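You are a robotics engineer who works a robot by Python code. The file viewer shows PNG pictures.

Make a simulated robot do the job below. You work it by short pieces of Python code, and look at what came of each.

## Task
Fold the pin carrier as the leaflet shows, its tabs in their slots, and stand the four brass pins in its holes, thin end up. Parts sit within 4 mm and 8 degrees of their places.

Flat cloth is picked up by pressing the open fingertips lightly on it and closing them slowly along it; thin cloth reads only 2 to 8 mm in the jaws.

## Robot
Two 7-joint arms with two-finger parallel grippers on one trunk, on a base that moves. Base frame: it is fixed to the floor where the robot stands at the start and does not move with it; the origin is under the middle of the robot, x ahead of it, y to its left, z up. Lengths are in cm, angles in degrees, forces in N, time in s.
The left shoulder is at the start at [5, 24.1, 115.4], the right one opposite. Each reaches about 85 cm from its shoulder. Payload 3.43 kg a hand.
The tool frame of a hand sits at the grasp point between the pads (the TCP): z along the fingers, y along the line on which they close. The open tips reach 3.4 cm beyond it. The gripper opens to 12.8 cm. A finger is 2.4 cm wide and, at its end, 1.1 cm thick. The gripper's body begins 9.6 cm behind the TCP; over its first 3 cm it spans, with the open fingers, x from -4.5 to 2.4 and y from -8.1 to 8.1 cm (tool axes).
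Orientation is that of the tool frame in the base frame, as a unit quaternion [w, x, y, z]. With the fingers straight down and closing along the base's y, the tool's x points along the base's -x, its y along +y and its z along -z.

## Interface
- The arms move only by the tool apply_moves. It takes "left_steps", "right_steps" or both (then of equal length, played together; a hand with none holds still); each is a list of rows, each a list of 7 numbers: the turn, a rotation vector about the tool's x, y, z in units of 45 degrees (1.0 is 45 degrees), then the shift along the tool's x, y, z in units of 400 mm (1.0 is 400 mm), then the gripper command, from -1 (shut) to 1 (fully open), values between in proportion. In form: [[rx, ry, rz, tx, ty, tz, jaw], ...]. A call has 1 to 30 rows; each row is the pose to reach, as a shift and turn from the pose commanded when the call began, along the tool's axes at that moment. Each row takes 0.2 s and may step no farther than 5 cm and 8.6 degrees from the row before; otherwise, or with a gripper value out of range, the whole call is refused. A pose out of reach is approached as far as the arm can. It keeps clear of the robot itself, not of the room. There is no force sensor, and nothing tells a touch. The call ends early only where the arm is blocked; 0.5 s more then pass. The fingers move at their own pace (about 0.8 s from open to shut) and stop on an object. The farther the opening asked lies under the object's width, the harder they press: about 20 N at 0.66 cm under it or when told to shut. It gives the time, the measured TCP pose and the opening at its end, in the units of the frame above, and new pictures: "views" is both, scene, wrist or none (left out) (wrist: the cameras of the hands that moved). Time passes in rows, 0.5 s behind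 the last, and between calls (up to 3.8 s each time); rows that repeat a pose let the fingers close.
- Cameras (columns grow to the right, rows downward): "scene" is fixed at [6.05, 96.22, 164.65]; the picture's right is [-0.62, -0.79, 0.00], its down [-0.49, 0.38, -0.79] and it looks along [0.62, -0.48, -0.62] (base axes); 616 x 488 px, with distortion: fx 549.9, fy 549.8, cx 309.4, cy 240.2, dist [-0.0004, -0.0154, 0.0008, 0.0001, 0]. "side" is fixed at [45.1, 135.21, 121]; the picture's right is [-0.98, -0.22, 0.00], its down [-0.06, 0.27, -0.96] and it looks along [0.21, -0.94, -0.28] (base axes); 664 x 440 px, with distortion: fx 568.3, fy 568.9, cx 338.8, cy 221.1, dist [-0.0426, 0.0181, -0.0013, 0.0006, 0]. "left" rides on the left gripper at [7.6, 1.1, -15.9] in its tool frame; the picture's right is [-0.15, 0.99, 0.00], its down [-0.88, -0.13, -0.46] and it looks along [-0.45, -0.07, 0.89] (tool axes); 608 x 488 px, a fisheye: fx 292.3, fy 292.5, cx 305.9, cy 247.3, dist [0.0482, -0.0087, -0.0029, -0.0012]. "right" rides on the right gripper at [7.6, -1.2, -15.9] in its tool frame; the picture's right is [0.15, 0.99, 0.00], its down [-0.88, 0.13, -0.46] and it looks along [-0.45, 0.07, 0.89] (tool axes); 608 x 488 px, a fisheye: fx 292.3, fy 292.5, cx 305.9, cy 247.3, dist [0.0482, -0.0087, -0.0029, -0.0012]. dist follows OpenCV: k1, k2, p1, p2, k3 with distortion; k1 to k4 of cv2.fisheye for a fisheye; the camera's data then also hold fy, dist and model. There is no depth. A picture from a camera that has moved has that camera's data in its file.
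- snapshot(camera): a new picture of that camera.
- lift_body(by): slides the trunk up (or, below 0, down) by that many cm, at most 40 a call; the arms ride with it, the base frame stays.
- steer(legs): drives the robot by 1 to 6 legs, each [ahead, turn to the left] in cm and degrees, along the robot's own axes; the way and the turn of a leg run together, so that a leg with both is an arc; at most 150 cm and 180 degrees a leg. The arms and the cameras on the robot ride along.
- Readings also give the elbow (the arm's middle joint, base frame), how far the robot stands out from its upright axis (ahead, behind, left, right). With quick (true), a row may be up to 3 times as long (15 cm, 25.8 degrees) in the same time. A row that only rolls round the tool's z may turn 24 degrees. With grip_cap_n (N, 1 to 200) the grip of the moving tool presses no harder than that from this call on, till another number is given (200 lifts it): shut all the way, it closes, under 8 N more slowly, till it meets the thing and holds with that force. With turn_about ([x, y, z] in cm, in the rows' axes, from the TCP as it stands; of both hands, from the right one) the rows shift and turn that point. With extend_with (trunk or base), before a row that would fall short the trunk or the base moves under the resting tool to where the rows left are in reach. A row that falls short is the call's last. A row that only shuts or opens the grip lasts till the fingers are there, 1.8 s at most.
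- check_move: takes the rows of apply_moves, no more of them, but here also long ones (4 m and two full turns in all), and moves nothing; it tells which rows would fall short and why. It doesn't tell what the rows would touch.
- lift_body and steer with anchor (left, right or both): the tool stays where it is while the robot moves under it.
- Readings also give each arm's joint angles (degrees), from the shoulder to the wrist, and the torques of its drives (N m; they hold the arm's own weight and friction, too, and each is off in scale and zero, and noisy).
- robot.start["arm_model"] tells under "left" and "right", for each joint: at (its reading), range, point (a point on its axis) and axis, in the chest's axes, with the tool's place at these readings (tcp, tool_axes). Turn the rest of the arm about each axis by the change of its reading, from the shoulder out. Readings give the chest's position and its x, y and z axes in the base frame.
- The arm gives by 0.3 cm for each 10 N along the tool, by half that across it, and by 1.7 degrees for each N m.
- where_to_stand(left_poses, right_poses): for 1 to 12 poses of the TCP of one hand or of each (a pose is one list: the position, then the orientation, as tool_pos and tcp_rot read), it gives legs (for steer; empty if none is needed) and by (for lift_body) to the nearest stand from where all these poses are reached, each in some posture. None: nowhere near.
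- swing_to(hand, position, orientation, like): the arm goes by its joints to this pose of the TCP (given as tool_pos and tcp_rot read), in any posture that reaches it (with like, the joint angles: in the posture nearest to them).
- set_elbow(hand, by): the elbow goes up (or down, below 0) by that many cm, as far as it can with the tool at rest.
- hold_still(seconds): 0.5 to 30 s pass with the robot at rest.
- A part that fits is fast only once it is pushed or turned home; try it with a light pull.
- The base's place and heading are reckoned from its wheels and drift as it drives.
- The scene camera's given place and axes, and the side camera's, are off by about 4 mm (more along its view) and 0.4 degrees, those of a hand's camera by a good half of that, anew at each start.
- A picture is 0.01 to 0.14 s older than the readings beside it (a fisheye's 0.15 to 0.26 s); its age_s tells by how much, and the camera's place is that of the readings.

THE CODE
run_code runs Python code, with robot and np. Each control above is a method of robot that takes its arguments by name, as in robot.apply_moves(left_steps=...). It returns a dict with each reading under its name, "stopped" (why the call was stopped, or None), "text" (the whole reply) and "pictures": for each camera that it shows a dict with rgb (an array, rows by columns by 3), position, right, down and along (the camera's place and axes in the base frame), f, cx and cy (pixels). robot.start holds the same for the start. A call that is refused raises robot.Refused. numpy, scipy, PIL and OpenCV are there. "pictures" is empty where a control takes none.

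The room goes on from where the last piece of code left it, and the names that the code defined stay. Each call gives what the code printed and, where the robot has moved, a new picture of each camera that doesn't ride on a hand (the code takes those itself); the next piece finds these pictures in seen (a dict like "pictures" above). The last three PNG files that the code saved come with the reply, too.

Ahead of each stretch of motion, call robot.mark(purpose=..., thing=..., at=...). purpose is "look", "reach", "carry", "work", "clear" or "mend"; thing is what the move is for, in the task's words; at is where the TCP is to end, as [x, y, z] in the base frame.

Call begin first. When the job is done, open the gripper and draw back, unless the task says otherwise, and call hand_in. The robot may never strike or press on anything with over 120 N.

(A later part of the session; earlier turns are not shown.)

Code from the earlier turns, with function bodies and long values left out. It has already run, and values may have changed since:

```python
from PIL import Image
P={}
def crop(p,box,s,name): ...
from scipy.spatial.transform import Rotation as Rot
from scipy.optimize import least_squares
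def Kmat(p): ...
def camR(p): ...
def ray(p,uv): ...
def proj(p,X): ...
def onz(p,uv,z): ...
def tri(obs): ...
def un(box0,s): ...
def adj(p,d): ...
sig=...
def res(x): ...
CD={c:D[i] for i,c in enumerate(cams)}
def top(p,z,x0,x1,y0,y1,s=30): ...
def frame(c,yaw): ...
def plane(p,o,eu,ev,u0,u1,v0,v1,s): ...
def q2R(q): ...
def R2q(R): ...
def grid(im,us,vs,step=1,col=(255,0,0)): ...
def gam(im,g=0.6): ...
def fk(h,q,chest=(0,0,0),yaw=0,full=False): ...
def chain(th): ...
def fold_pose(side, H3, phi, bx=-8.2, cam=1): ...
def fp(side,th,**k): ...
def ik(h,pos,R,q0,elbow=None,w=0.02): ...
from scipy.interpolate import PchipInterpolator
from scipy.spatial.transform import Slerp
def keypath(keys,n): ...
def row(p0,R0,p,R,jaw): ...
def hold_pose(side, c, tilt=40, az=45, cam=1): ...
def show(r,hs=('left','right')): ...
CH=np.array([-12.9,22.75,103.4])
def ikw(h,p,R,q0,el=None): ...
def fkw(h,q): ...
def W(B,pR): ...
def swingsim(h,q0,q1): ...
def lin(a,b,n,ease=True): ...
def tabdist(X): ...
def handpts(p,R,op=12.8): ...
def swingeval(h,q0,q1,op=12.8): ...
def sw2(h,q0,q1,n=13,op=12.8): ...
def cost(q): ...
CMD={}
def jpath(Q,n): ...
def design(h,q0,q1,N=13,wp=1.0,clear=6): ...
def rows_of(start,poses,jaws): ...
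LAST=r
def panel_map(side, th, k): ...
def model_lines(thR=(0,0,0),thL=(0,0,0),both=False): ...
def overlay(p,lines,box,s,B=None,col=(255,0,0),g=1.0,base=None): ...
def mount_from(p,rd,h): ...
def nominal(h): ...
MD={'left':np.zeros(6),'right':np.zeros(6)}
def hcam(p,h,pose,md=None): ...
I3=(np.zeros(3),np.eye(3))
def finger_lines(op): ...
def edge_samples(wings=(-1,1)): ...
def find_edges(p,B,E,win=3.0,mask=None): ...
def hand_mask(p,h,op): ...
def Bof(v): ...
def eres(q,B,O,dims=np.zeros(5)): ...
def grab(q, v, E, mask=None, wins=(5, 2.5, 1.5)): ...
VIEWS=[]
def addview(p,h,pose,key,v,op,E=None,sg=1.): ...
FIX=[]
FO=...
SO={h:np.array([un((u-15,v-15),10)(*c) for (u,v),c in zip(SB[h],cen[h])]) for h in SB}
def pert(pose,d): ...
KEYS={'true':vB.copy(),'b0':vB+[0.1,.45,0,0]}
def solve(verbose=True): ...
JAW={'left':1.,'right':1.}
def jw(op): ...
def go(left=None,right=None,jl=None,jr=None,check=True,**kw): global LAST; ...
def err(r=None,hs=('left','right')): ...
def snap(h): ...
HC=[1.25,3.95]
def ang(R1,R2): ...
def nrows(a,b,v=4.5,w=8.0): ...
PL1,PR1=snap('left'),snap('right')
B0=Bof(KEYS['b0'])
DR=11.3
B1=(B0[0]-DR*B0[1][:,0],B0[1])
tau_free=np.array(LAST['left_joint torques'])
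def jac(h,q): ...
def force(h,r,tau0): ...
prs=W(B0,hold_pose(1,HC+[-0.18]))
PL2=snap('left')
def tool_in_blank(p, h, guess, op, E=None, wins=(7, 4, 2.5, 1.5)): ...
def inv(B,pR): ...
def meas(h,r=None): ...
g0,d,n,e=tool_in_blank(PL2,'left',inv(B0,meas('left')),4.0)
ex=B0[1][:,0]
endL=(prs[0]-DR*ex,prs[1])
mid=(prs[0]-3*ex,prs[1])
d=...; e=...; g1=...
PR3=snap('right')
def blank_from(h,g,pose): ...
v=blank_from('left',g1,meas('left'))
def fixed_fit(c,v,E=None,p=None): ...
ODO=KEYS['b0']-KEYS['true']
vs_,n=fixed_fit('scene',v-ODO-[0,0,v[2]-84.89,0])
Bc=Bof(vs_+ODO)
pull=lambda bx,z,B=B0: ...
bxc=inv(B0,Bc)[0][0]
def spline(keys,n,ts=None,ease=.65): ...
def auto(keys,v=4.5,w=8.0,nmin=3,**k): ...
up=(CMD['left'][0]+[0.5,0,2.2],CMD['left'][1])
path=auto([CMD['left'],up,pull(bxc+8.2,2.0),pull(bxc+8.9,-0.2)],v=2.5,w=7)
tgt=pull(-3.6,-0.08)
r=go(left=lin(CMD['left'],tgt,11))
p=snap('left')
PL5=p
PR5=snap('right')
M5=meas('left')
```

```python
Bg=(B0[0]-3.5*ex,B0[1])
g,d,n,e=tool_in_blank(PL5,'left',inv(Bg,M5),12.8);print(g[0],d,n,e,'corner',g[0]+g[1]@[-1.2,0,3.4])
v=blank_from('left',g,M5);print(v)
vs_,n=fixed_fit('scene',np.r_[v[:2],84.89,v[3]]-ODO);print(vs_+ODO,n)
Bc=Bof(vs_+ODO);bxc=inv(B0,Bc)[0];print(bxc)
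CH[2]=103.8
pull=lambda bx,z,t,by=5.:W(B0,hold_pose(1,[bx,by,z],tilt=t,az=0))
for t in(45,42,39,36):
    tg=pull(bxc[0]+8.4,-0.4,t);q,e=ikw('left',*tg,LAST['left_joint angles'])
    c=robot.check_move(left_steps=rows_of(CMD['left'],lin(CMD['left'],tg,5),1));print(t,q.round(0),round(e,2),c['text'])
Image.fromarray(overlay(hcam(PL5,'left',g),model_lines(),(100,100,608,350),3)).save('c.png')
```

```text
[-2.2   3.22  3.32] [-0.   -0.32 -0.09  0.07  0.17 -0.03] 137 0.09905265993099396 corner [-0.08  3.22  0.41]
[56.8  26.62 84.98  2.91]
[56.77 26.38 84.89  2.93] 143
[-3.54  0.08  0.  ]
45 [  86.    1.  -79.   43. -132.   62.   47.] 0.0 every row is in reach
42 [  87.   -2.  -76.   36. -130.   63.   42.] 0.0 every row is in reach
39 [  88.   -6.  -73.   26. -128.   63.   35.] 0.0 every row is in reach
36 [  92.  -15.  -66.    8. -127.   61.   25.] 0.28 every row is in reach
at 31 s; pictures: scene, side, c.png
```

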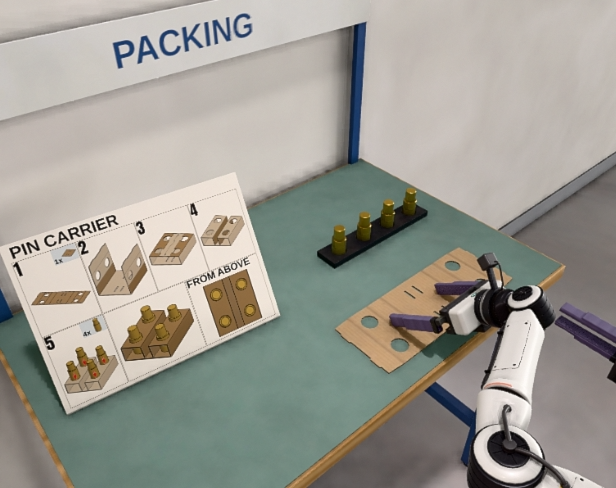

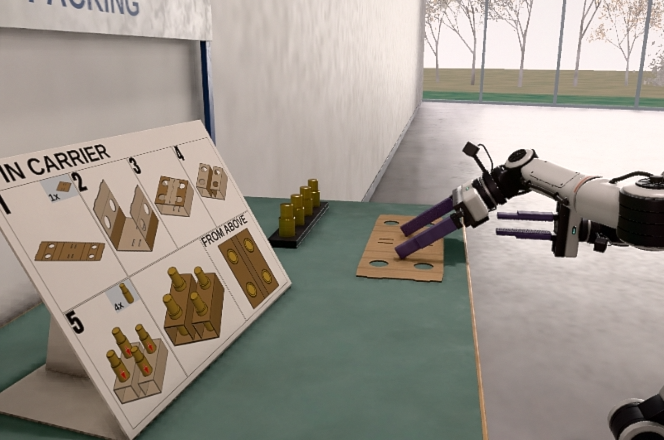

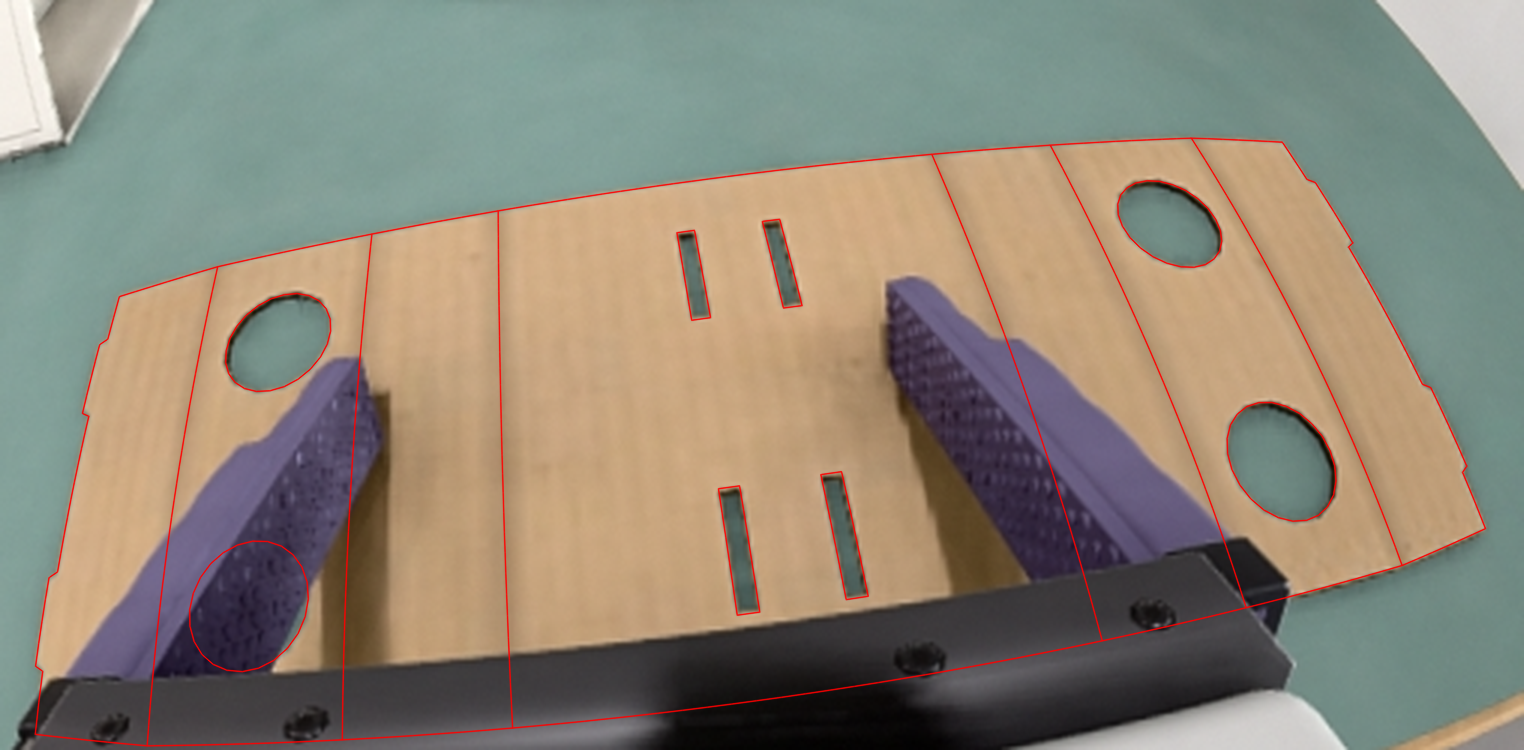

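```python
bf=bxc[0]+7.5
up=(CMD['left'][0]+[1.0,0.1,1.8],CMD['left'][1])
path=auto([CMD['left'],up,pull(bf+0.4,1.4,42),pull(bf+0.9,-0.4,41)],v=2.2,w=6)
robot.mark(purpose='mend',thing="pin carrier blank's far edge",at=[float(a) for a in path[-1][0]])
r=go(left=path);err(hs=['left']);print('F',force('left',r,tau_free))
endp=pull(-3.8+0.15-0.2,-0.35,25)
robot.mark(purpose='work',thing='pin carrier blank, slid to the table edge',at=[float(a) for a in endp[0]])
def pullpath(b0,b1,t0,t1,z0,z1,n):
    s=np.arange(1,n+1)/n;s=s*.6+.4*s*s*(3-2*s)
    return [pull(b0+(b1-b0)*u,z0+(z1-z0)*u,t0+(t1-t0)*u) for u in s]
r=go(left=pullpath(bf+.9,bf-2.8,41,32,-.4,-.4,8));err(hs=['left']);print('F',force('left',r,tau_free))
p=snap('left');M=meas('left');Bg=(Bc[0]-2.8*ex,Bc[1])
Image.fromarray(overlay(hcam(p,'left',M),model_lines(),(0,0,608,488),2,Bg)).save('c.png')
```

```text
left cmd [63.59 31.65 87.84] err [-0.23  0.03  0.57] rot [-0.05 -0.48 -0.09] open 12.8 
    q [88.9, -2.2, -79.2, 34.2, -125.4, 62.2, 41.1] tau [12.64, 0.52, 2.6, 1.09, -0.07, -0.45, 0.11] chest z 103.62
F [ 4.33  0.39 -6.24]
left cmd [60.43 31.49 88.01] err [0.29 0.08 0.55] rot [ 0.09 -1.13  0.24] open 12.76 
    q [90.7, -2.8, -77.1, 33.6, -120.2, 70.9, 37.7] tau [9.85, -1.15, 2.64, 1.68, 1.22, 1.34, 0.06] chest z 103.76
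F [-6.59  0.34 -8.51]
at 35 s; pictures: scene, side, c.png
```

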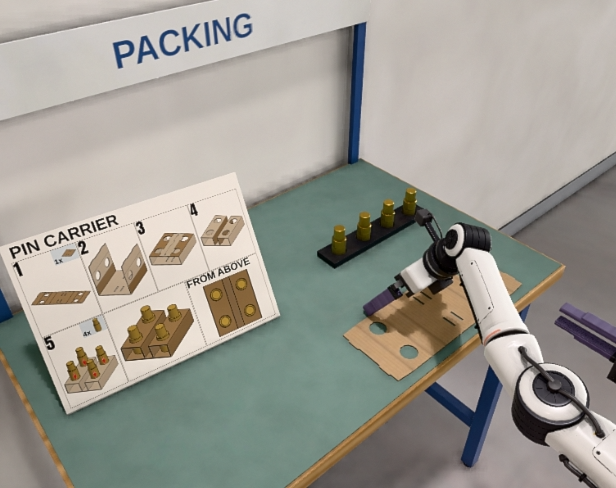

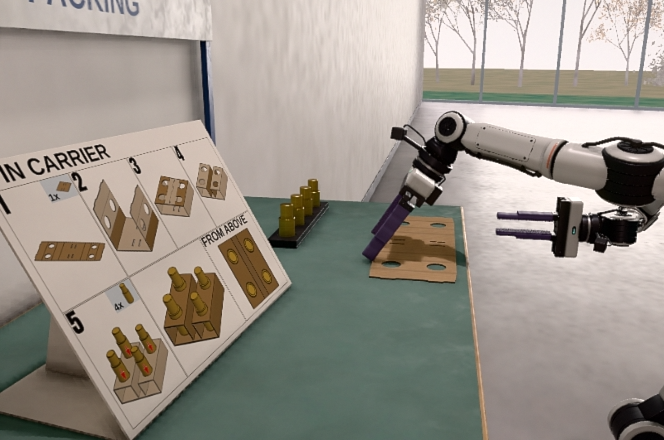

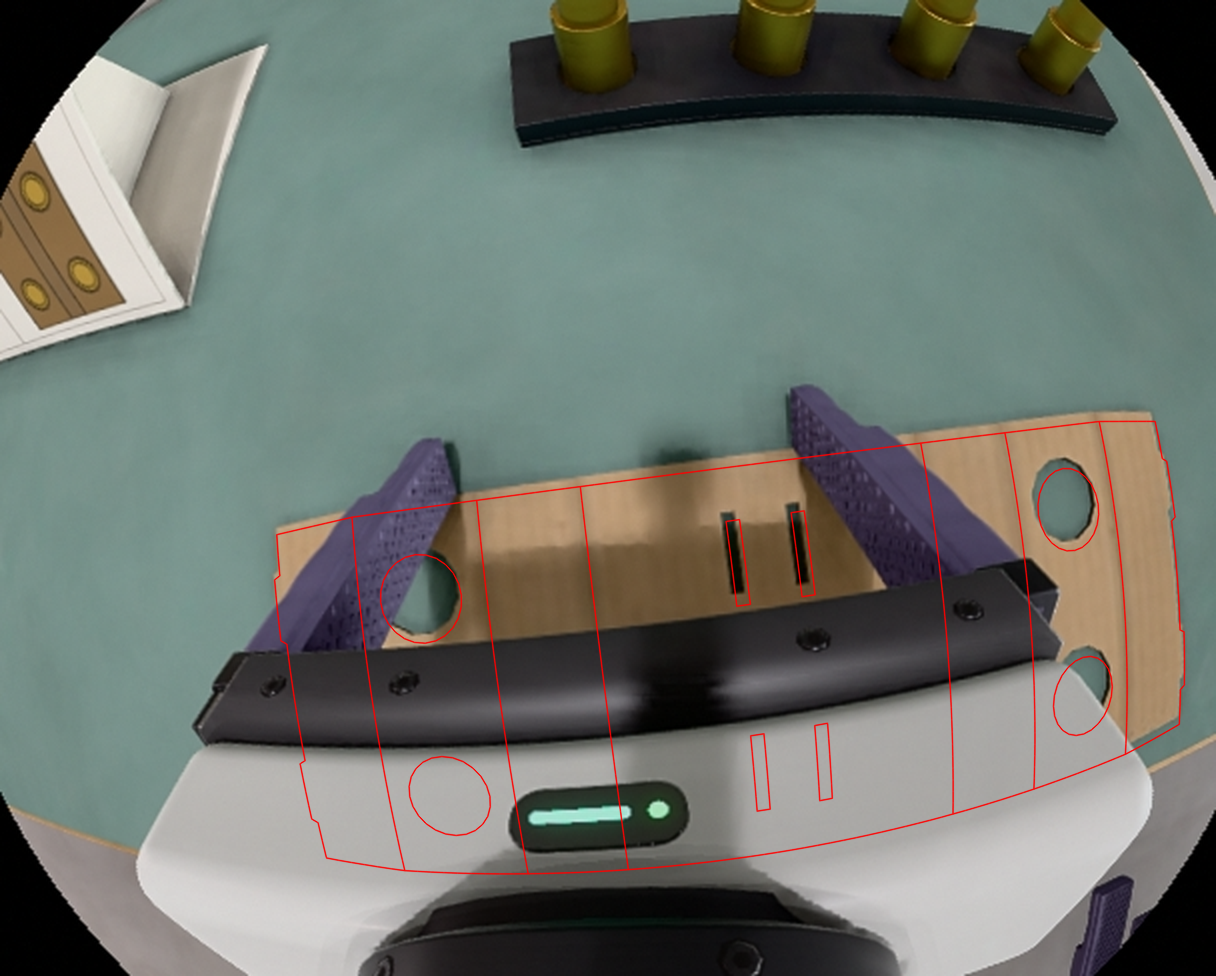

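```python
pp=pullpath(bf-2.8,-4.2,32,22,-.4,-.35,10)
robot.mark(purpose='work',thing='pin carrier blank, slid to the table edge',at=[float(a) for a in pp[-1][0]])
r=go(left=pp);err();print('F',force('left',r,tau_free))
p=snap('left');M=meas('left');PR5=snap('right')
Image.fromarray(np.hstack([overlay(hcam(p,'left',meas('left')),model_lines(),(0,0,608,488),1.3,B1),overlay(hcam(PR5,'right',CMD['right']),model_lines(),(0,0,608,488),1.3,B1)])).save('c.png')
```

```text
left cmd [55.7  31.25 88.14] err [0.28 0.06 0.36] rot [-0.1  -0.85  0.13] open 12.8 
    q [91.5, 0.0, -75.2, 39.9, -114.6, 82.6, 38.6] tau [10.36, 0.06, 2.62, 1.91, 1.06, 1.38, 0.07] chest z 103.75
right cmd [34.84  7.13 84.86] err [-0.04 -0.05  0.17] rot [ 0.29 -0.05  0.07] open 2.63 
    q [12.6, 46.3, -56.3, 135.2, -51.2, -68.4, 170.9] tau [8.46, 4.7, 5.05, 6.76, -1.34, 0.2, 0.14] chest z 103.75
F [-7.34  1.29 -7.7 ]
at 38 s; pictures: scene, side, c.png
```

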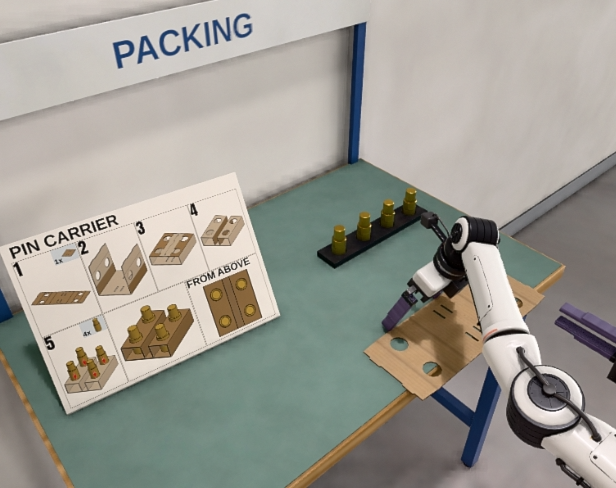

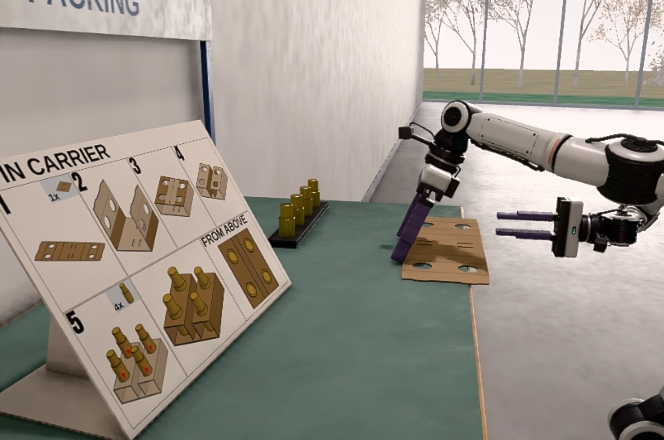

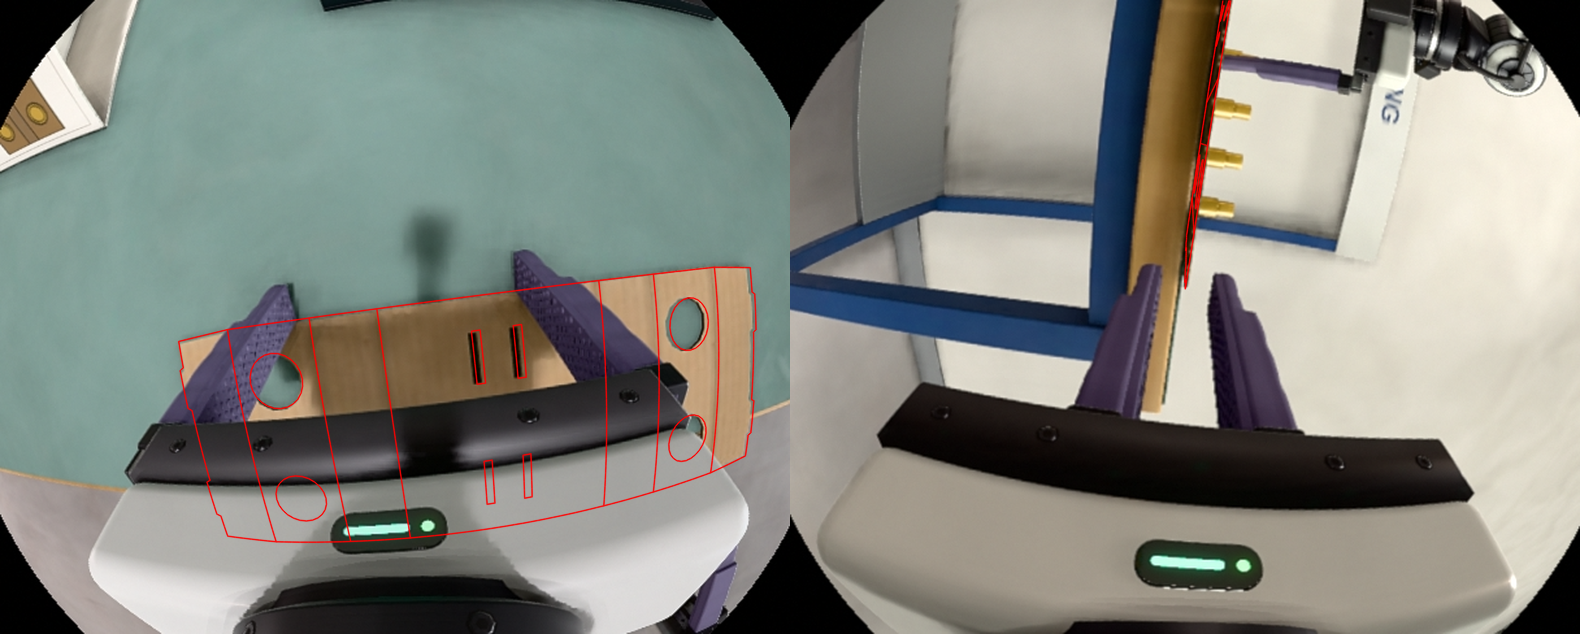

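```python
a=(CMD['left'][0]+.7*ex+[0,0,.4],CMD['left'][1]);b=(CMD['left'][0]+.5*ex+[0,0,2.2],CMD['left'][1])
hov=W(B1,hold_pose(1,HC+[1.6]))
path=auto([CMD['left'],a,b,W(B1,hold_pose(1,[2.2,4.1,2.2],tilt=37,az=38)),hov],v=2.5,w=7.5)
print(len(path),[round(float((handpts(p,R,12.8)[:,2]).min()-84.74),1) for p,R in path])
robot.mark(purpose='reach',thing="pin carrier's base",at=[float(v) for v in hov[0]])
r=go(left=path,jl=np.r_[1,1,1,np.linspace(1,jw(3.9),6)[1:]]);err()
tau_free=np.array(r['left_joint torques'])
PL6=snap('left');PR6=snap('right');C6=dict(CMD);M6={h:meas(h) for h in CMD}
Image.fromarray(overlay(hcam(PL6,'left',CMD['left']),model_lines(),(180,20,608,340),3,B1)).save('c.png')
qr=hcam(PR6,'right',CMD['right'])
im,us,vs=plane(qr,B1[0]+B1[1]@[-7.5,0,0],-B1[1][:,1],-B1[1][:,2],0,22,-2,3,65)
Image.fromarray(grid(gam(im,.8),us,vs)).save('a.png')
ims=[]
for h,p,op in(('left',PL1,3.97),('right',PR6,2.63)):
    ims.append(np.hstack([overlay(hcam(p,h,I3),finger_lines(op),(250,190,370,260),7,g=.7),overlay(hcam(p,h,I3),[],(250,190,370,260),7,g=.7)]))
Image.fromarray(np.vstack(ims)).save('b.png')
```

```text
13 [0.5, 2.0, 2.0, 2.1, 2.1, 2.1, 2.1, 2.2, 2.3, 2.3, 2.2, 2.0, 1.7]
left cmd [49.13 30.77 89.86] err [0.11 0.01 0.05] rot [-0.28 -0.03 -0.04] open 3.87 
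    q [80.5, 29.1, -68.2, 85.2, -105.5, 66.3, 8.4] tau [14.83, 0.3, 6.8, 1.21, -0.18, -0.66, 0.11] chest z 103.75
right cmd [34.84  7.13 84.86] err [-0.01 -0.04  0.15] rot [ 0.29 -0.05  0.07] open 2.63 
    q [12.6, 46.3, -56.3, 135.2, -51.2, -68.4, 170.9] tau [8.57, 4.33, 4.65, 6.69, -1.36, 0.22, 0.12] chest z 103.75
at 41 s; pictures: scene, side, c.png, a.png, b.png
```

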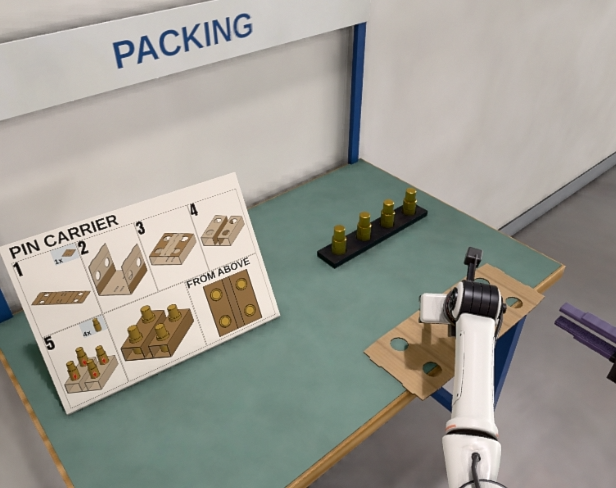

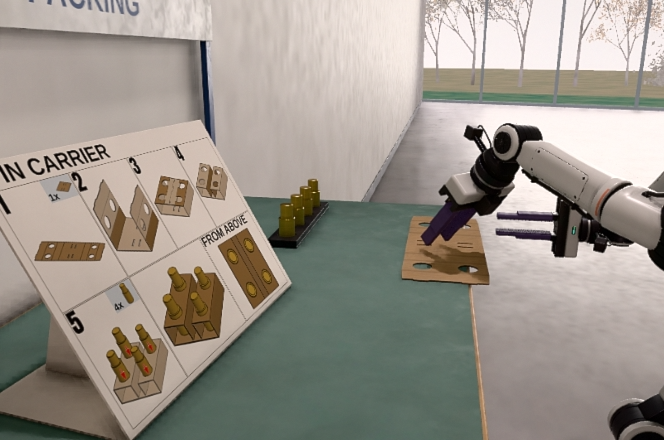

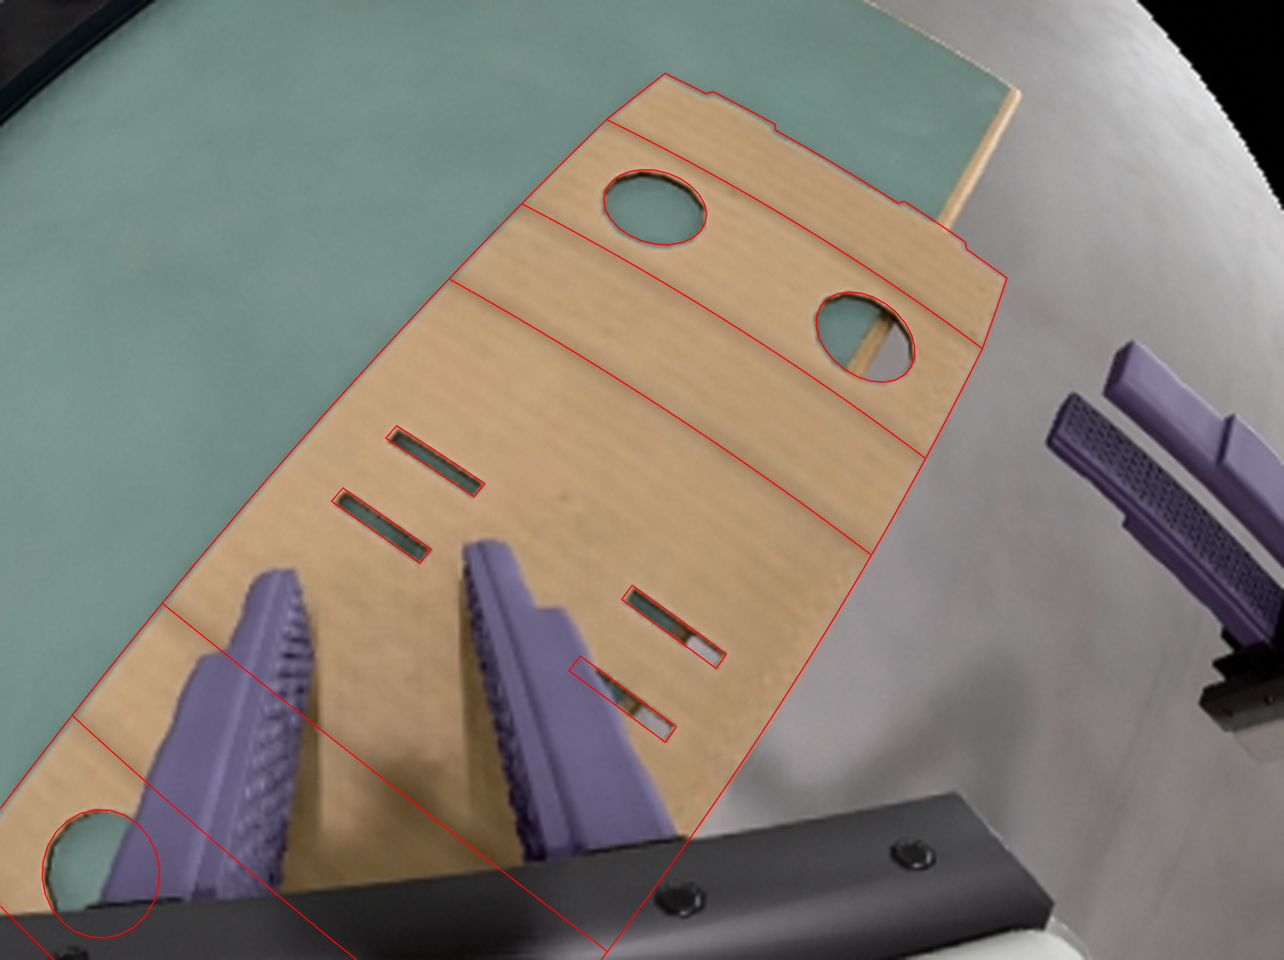

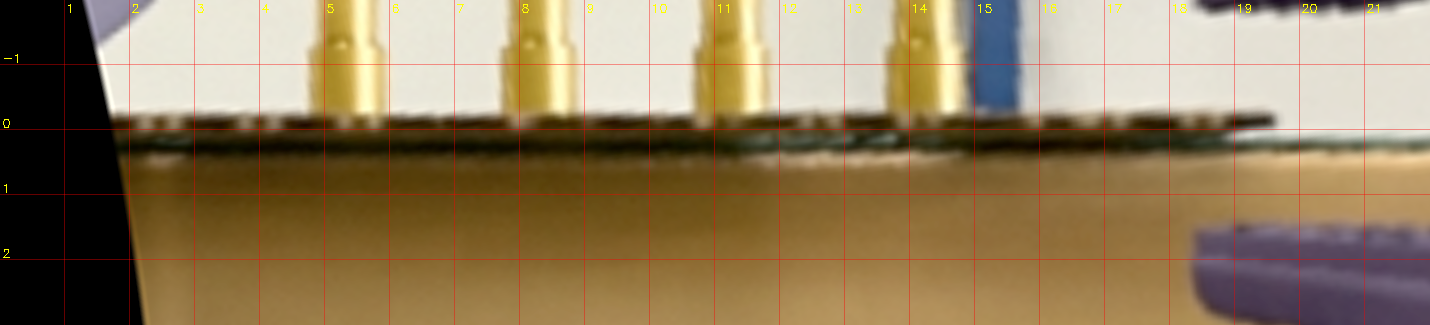

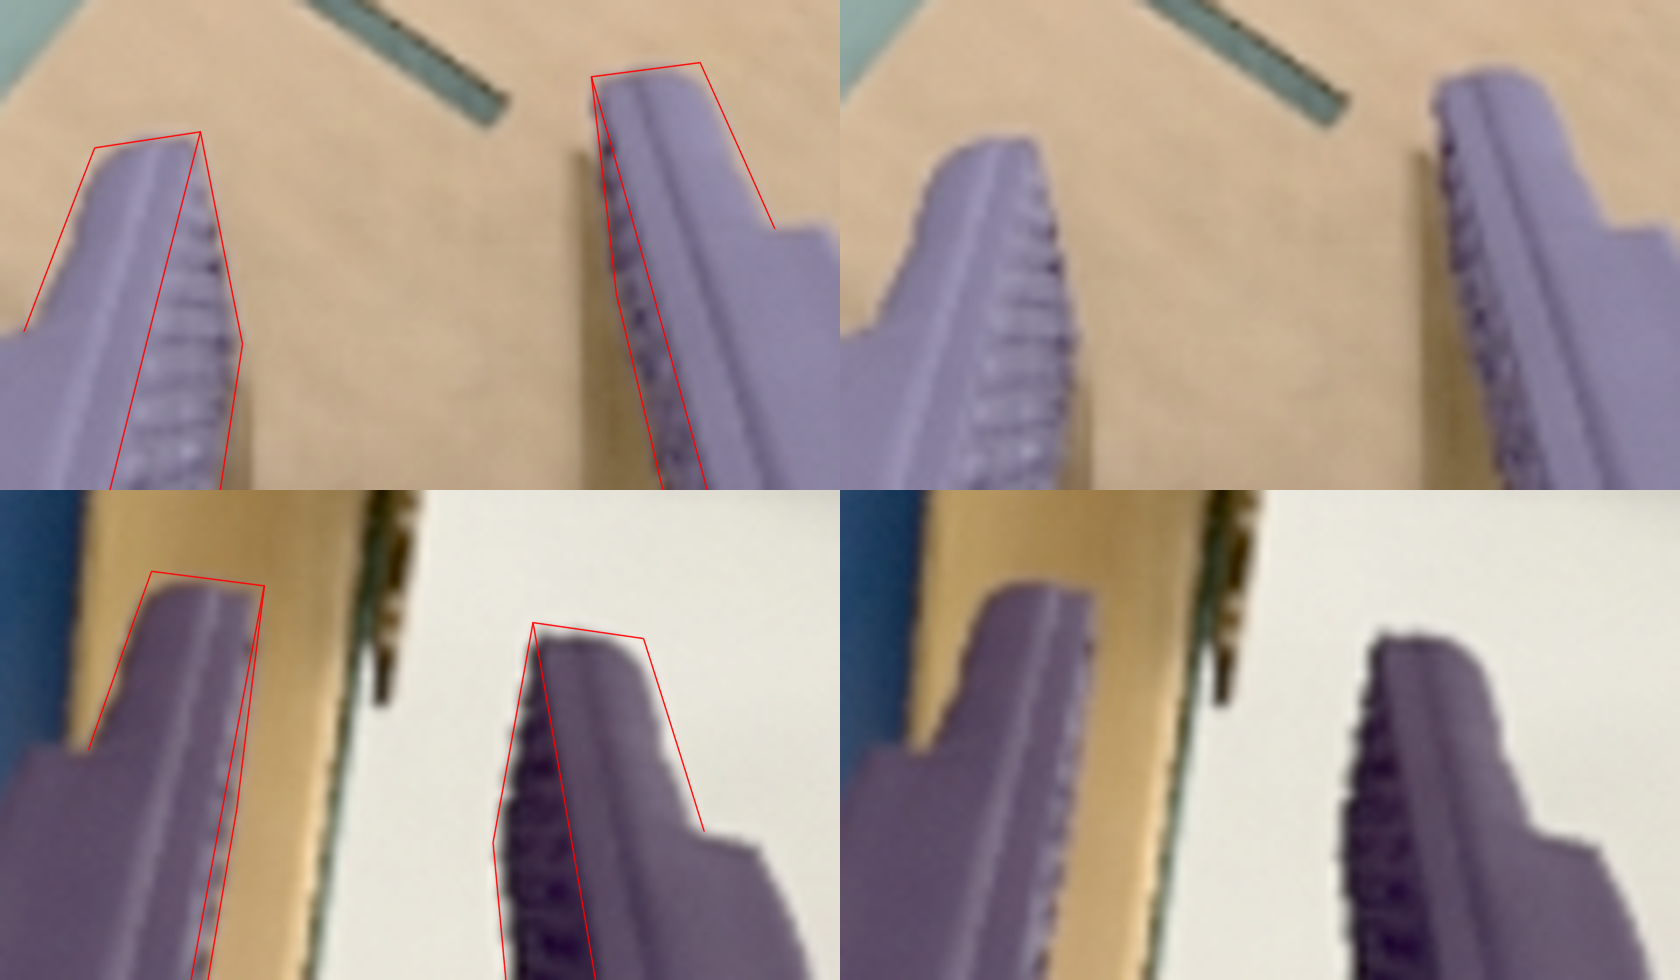

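```python
a=un((250,190),7)
FO2=[('left',3.97,[(1,-1),(-1,-1),(1,1)],np.array([a(193,140),a(240,340),a(593,83)])),('right',2.63,[(1,-1),(1,1),(-1,1)],np.array([a(252,105),a(538,142),a(500,350)]))]
FO2+=[(h,12.78,[(1,-1),(-1,-1),(1,1),(-1,1)],FO[h]) for h in FO]
def halfway(a,b,w=.5): return a[0]*(1-w)+b[0]*w,Slerp([0,1],Rot.from_matrix([a[1],b[1]]))(w).as_matrix()
KEYS['b1']=np.r_[B1[0],KEYS['b0'][3]]
addview(PL6,'left',halfway(C6['left'],M6['left']),'b1',KEYS['b1'],3.9)
# near edge of the blank in the right picture (mid-plane points)
qr=hcam(PR6,'right',C6['right'])
NE=[proj(qr,B1[0]+B1[1]@[-7.5,-u,z]) for u,z in((4,.11),(8,.11),(12,.11),(16,.11),(19.3,.12))];NEy=[-4,-8,-12,-16,-19.3]
NEc=proj(qr,B1[0]+B1[1]@[-7.5,-19.62,.12])
poseR6=halfway(C6['right'],M6['right'],.7)
def solve(verbose=True):
    keys=list(KEYS)
    def unpack(x):
        i=0;o={}
        for n,l in(('left',6),('right',6),('scene',6),('side',6),('fin',3),('scr',4),('z',1),('dims',5),('k',3*len(keys)),('r6',6),('v',6*len(VIEWS))): o[n]=x[i:i+l];i+=l
        return o
    def res(x):
        o=unpack(x);r=[]
        Bs={k:frame([o['k'][3*i],o['k'][3*i+1],o['z'][0]],o['k'][3*i+2]) for i,k in enumerate(keys)}
        hw,zt,dy=o['fin'];sx,sz,y1,y2=o['scr']
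        for h,op,ss,uv in FO2:
            r.append(((proj(hcam(P[h],h,I3,o[h]),[[i*hw,j*(op/2+dy),zt] for i,j in ss])-uv)/.35).ravel())
        for h in('left','right'):
            q=hcam(P[h],h,I3,o[h])
            r.append(((proj(q,[[sx,-y2,sz],[sx,-y1,sz],[sx,y1,sz],[sx,y2,sz]])-SO[h])/.35).ravel())
            r.append(o[h]/[.2,.2,.3,.25,.25,.25])
        r.append((o['fin']-[1.18,3.37,0])/[.05,.06,.1]);r.append((o['scr']-[2.4,-10.5,3,5])/[.3,2,3,3]);r.append(o['dims']/.1)
        for c,O in FIX:
            r.append(eres(adj(P[c],o[c]),Bs['true'],O,o['dims'])/1.0);r.append(o[c]/sig[c])
        for i,V in enumerate(VIEWS):
            d=o['v'][6*i:6*i+6]
            r.append(eres(hcam(V['p'],V['h'],pert(V['pose'],d),o[V['h']]),Bs[V['key']],V['O'],o['dims'])/.6)
            r.append(d/np.array([.07,.07,.07,.13,.13,.13])/V['sg'])
        q=hcam(PR6,'right',pert(poseR6,o['r6']),o['right']);Bq=Bs['b1'];r.append(o['r6']/np.array([.07,.07,.07,.13,.13,.13]))
        for uv in NE:
            d=ray(q,uv);X=q['position']+d*(((Bq[0]-q['position'])@Bq[1][:,0]-7.5)/(d@Bq[1][:,0]));r.append([(X[2]-Bq[0][2])/.05])
        r.append((proj(q,Bq[0]+Bq[1]@[-7.2,-19.85,0])-NEc)/.6)
        r.append([(o['z'][0]-85.08)/.08])
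        return np.concatenate(r)
    x0=np.r_[MD['left'],MD['right'],CD['scene'],CD['side'],1.18,3.37,0,2.4,-10.5,3,5,KEYS['true'][2],np.zeros(5),np.concatenate([KEYS[k][[0,1,3]] for k in keys]),np.zeros(6+6*len(VIEWS))]
    s=least_squares(res,x0,max_nfev=15);o=unpack(s.x);sd_=unpack(np.sqrt(np.diag(np.linalg.inv(s.jac.T@s.jac))))
    for h in MD: MD[h]=o[h].copy()
    for c in('scene','side'):CD[c]=o[c].copy()
    for i,k in enumerate(keys): KEYS[k]=np.array([o['k'][3*i],o['k'][3*i+1],o['z'][0],o['k'][3*i+2]])
    if verbose:
        print('cost',s.cost)
        for n in o:
            if n=='v':print(n,o[n].reshape(-1,6))
            else: print(n,o[n],'+-',sd_[n])
    return o
o=solve()
B0=Bof(KEYS['b0']);B1=Bof(KEYS['b1']);print(inv(B0,B1)[0])
g,d,n,e=tool_in_blank(PL2,'left',g0,4.0);print('corner at touch',g[0]+g[1]@[-1.2,0,3.4])
ql=hcam(PL6,'left',pert(VIEWS[-1]['pose'],o['v'][-6:]))
im,us,vs=plane(ql,B1[0]+B1[1]@[0,0,-.2],-B1[1][:,1],-B1[1][:,0],-3,28,0,10,45)
Image.fromarray(grid(im,us,vs)).save('a.png')
Image.fromarray(overlay(ql,[(np.array(l)@poseR6[1].T+poseR6[0]) for l in finger_lines(2.63)],(500,110,608,230),8,g=.8)).save('b.png')
```

```text
left b1 123 [-0.03  0.03 -0.06 -0.05 -0.05 -0.15] 0.18
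cost 53.97733911443228
left [-0.18  0.04 -0.46  0.03  0.01 -0.09] +- [0.03 0.04 0.05 0.08 0.07 0.06]
right [ 0.2  -0.17  0.24  0.03  0.17 -0.13] +- [0.03 0.04 0.05 0.1  0.08 0.06]
scene [-0.12 -0.18 -0.38 -0.52  0.1   0.06] +- [0.24 0.25 0.26 0.13 0.12 0.14]
side [-0.05  0.03  0.01  0.1   0.09  0.09] +- [0.23 0.17 0.3  0.09 0.11 0.19]
fin [1.14 3.34 0.08] +- [0.01 0.05 0.01]
scr [  2.27 -10.47   2.92   5.34] +- [0.09 0.1  0.05 0.09]
z [85.08] +- [0.05]
dims [ 0.   -0.03 -0.03 -0.04 -0.02] +- [0.01 0.02 0.02 0.01 0.01]
k [59.94 26.11  2.92 60.25 26.52  2.87 48.98 25.96  3.05] +- [0.1  0.09 0.11 0.06 0.06 0.11 0.08 0.06 0.15]
r6 [-0.01 -0.03 -0.04 -0.05  0.02 -0.02] +- [0.07 0.06 0.05 0.11 0.13 0.13]
v [[-0.    0.01  0.05 -0.07 -0.07  0.03]
 [-0.01 -0.02 -0.    0.01 -0.05  0.01]
 [-0.02  0.01  0.02 -0.01 -0.05  0.02]
 [ 0.02 -0.01 -0.05 -0.05  0.07 -0.03]
 [ 0.01  0.03  0.05 -0.01  0.    0.  ]]
[-11.27   0.     0.  ]
corner at touch [1.33 3.76 0.22]
at 41 s; pictures: a.png, b.png
```

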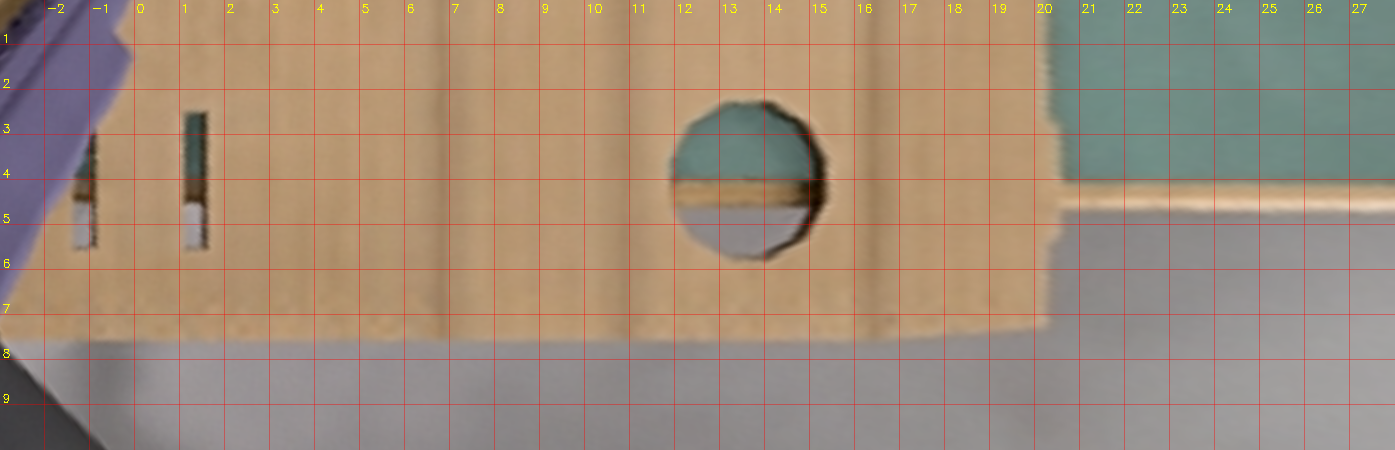

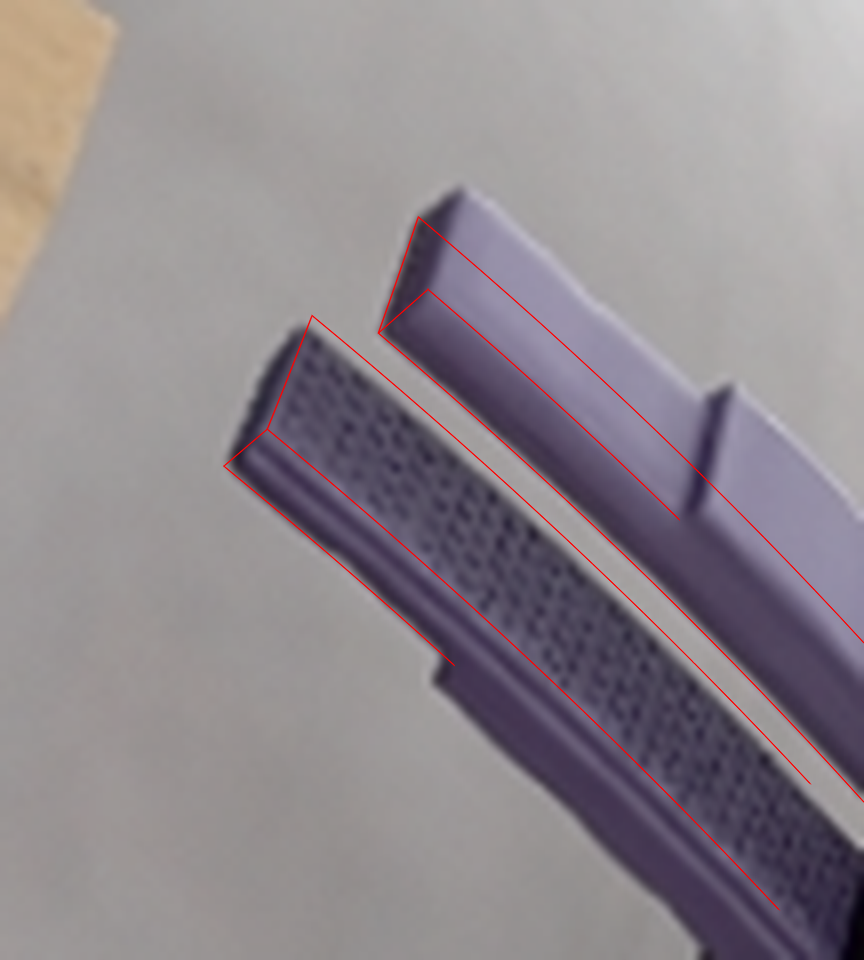

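```python
BX=-8.45
prs=W(B1,hold_pose(1,HC+[-0.55]));gR=W(B1,fp(-1,(0,0,0),bx=BX))
robot.mark(purpose='reach',thing="pin carrier's right end flap",at=[float(v) for v in gR[0]])
r=go(left=lin(CMD['left'],prs,5),right=lin(CMD['right'],gR,7),jr=np.linspace(jw(2.6),jw(1.8),7));err();print('F',force('left',r,tau_free))
PL7=snap('left');PR7=snap('right')
g,d,n,e=tool_in_blank(PL7,'left',inv(B1,meas('left')),3.9,wins=(4,2.5,1.5));print(g[0],d,n,e);gH=g
def tolines(L,pose): return [np.array(l)@pose[1].T+pose[0] for l in L]
im=overlay(hcam(PL7,'left',g),model_lines()+tolines(finger_lines(1.9),inv(B1,meas('right'))),(300,20,608,280),4)
Image.fromarray(im).save('a.png')
Image.fromarray(overlay(hcam(PR7,'right',meas('right')),model_lines(both=True),(230,130,390,300),6,B1,g=.7)).save('b.png')
```

```text
left cmd [49.08 30.82 87.91] err [-0.09 -0.1   0.72] rot [-0.57 -0.58 -0.34] open 3.88 
    q [78.8, 29.7, -68.7, 86.0, -106.7, 64.4, 8.4] tau [9.22, 0.84, 3.0, 0.55, -0.2, 0.39, 0.02] chest z 103.76
right cmd [41.51  7.48 85.08] err [-0.09  0.07  0.1 ] rot [-0.06 -0.06 -0.24] open 1.86 
    q [11.1, 35.2, -41.3, 124.9, -43.7, -55.0, 160.6] tau [9.39, 3.02, 4.98, 6.64, -1.19, 0.38, 0.21] chest z 103.76
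F [ 1.59 -0.91 -9.11]
[0.37 4.84 3.58] [0.11 0.08 0.03 0.08 0.01 0.18] 123 0.10470670224406199
at 43 s; pictures: scene, side, a.png, b.png
```

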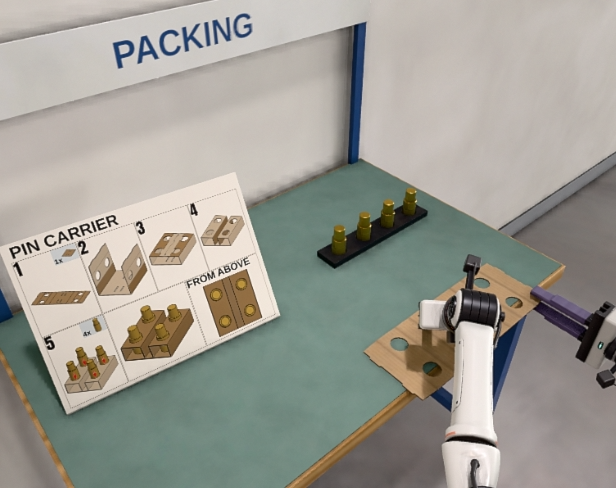

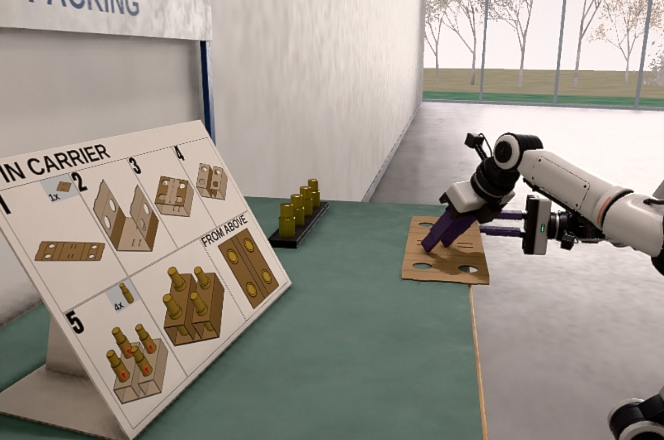

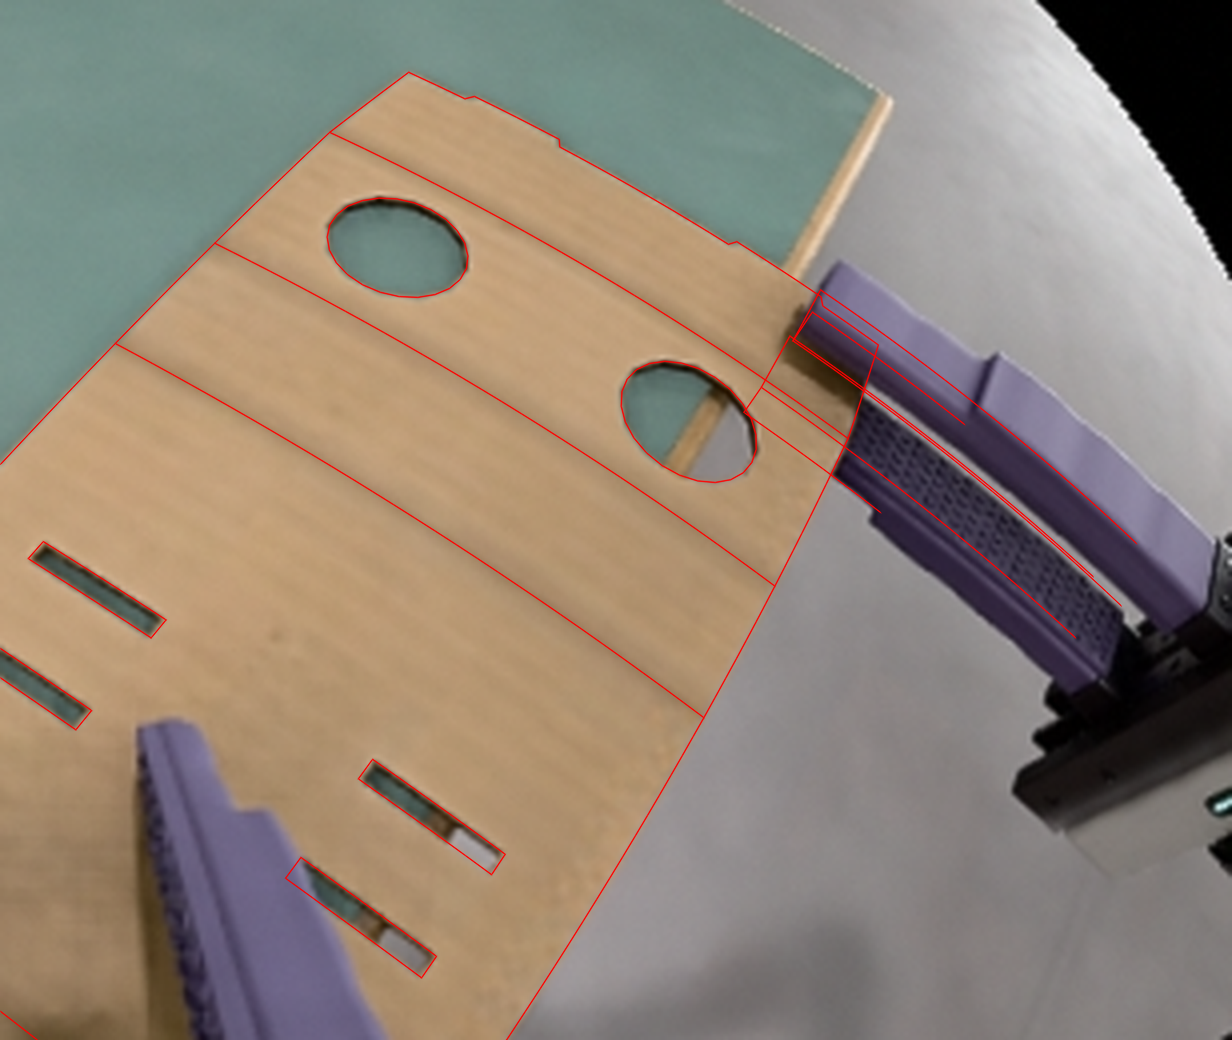

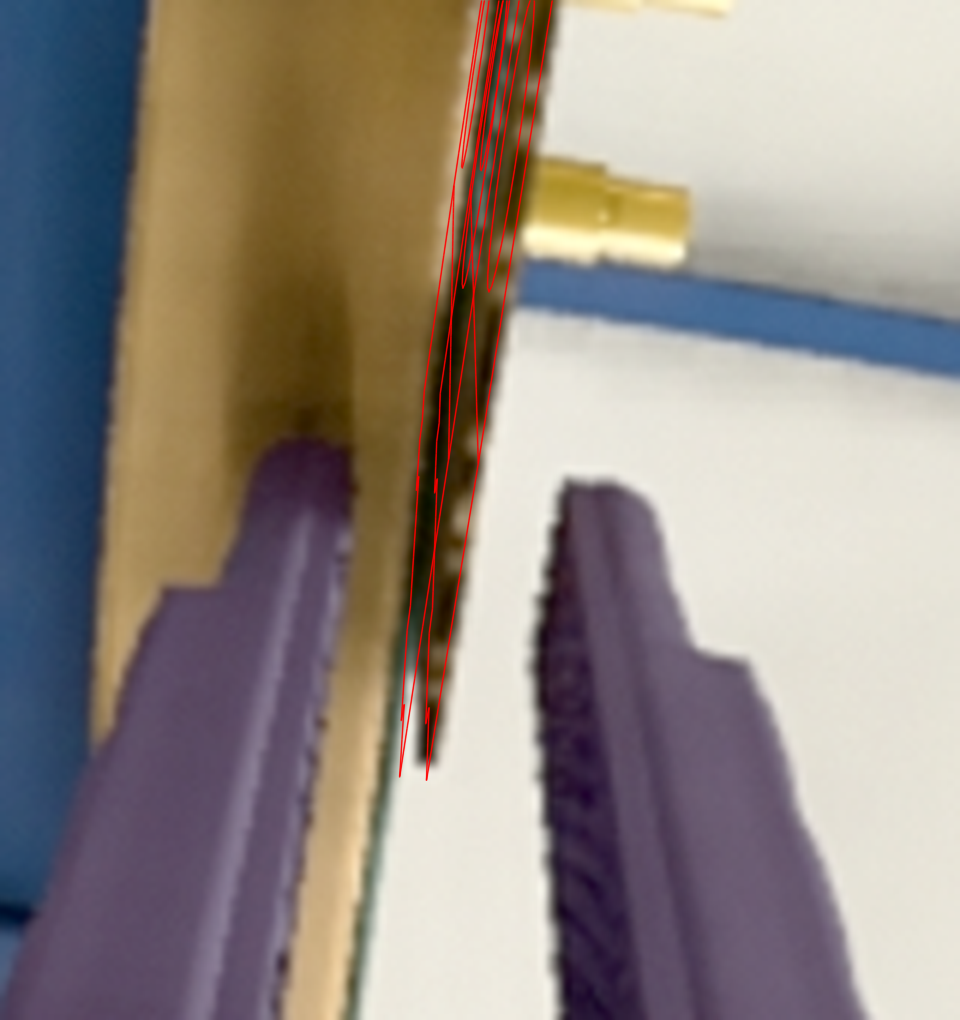

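```python
def thpath(keys,w=7.0,v=1.3,ease=.35,side=-1):
    K=np.array(keys,float);d=np.r_[0,np.cumsum(np.linalg.norm(np.diff(K,axis=0),axis=1))]
    fine=PchipInterpolator(d,K)(np.linspace(0,d[-1],400));Ps=np.array([fp(side,t)[0] for t in fine])
    c=np.r_[0,np.cumsum(np.hypot(np.diff(fine.sum(1))/w,0)*0+np.maximum(np.abs(np.diff(fine.sum(1)))/w,np.linalg.norm(np.diff(Ps,axis=0),axis=1)/v))]
    n=int(np.ceil(c[-1]*(1+ease/2)));s=np.arange(1,n+1)/n;s=s*(1-ease)+ease*s*s*(3-2*s)
    return np.array([np.interp(s*c[-1],c,fine[:,k]) for k in range(3)]).T
robot.mark(purpose='work',thing="pin carrier's right wing, folded up",at=[float(v) for v in W(B1,fp(-1,(50,36,22),bx=BX))[0]])
r=go(right=[CMD['right']],jr=-1);err(hs=['right']);tauR0=np.array(r['right_joint torques']);PR8=snap('right')
T=thpath([(0,0,0),(15,30,18),(50,36,22)],w=7.2,v=1.6);print(len(T))
r=go(right=[W(B1,fp(-1,t,bx=BX)) for t in T]);err();print('F',force('left',r,tau_free))
THR=T[-1]
def base_edges():
    E=edge_samples(wings=(1,));return E[E[:,1]>-6.2]
def look(thR,thL=(0,0,0),B=None,boxR=(100,0,508,330),boxL=(200,0,608,340)):
    global pl_,pr_
    B=B or B1
    pl_=snap('left');pr_=snap('right')
    L=model_lines(thR,thL,both=True)
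    Image.fromarray(overlay(hcam(pl_,'left',meas('left')),L,boxL,3,B,g=.8)).save('a.png')
    Image.fromarray(overlay(hcam(pr_,'right',meas('right')),L,boxR,3,B,g=.8)).save('b.png')
look(THR)
g,d,n,e=tool_in_blank(pl_,'left',gH,3.9,E=base_edges(),wins=(2.5,1.5));print(g[0],d,n,e)
```

```text
right cmd [41.51  7.48 85.08] err [-0.05  0.1   0.1 ] rot [ 0.06 -0.06 -0.12] open 0.19 
    q [11.1, 35.1, -41.3, 124.8, -43.7, -54.9, 160.6] tau [9.49, 4.38, 5.18, 6.28, -1.13, 0.17, 0.22] chest z 103.76
18
left cmd [49.08 30.82 87.91] err [-0.07 -0.13  0.72] rot [-0.56 -0.65 -0.05] open 3.88 
    q [78.7, 29.8, -68.7, 86.1, -107.0, 64.2, 8.6] tau [9.5, 1.02, 2.76, 0.37, 0.03, 0.89, 0.0] chest z 103.88
right cmd [41.02 16.61 95.48] err [ 0.08 -0.07 -0.03] rot [ 0.42 -0.12 -0.24] open 0.21 
    q [49.5, 29.0, -68.7, 127.9, -28.2, -87.4, 52.7] tau [14.34, 0.93, 5.71, 5.07, -0.86, 0.37, 0.01] chest z 103.88
F [-0.86  0.77 -8.86]
[0.34 4.82 3.55] [-0.03 -0.02 -0.02  0.05 -0.42  0.17] 68 0.10594727464637002
at 48 s; pictures: scene, side, a.png, b.png
```

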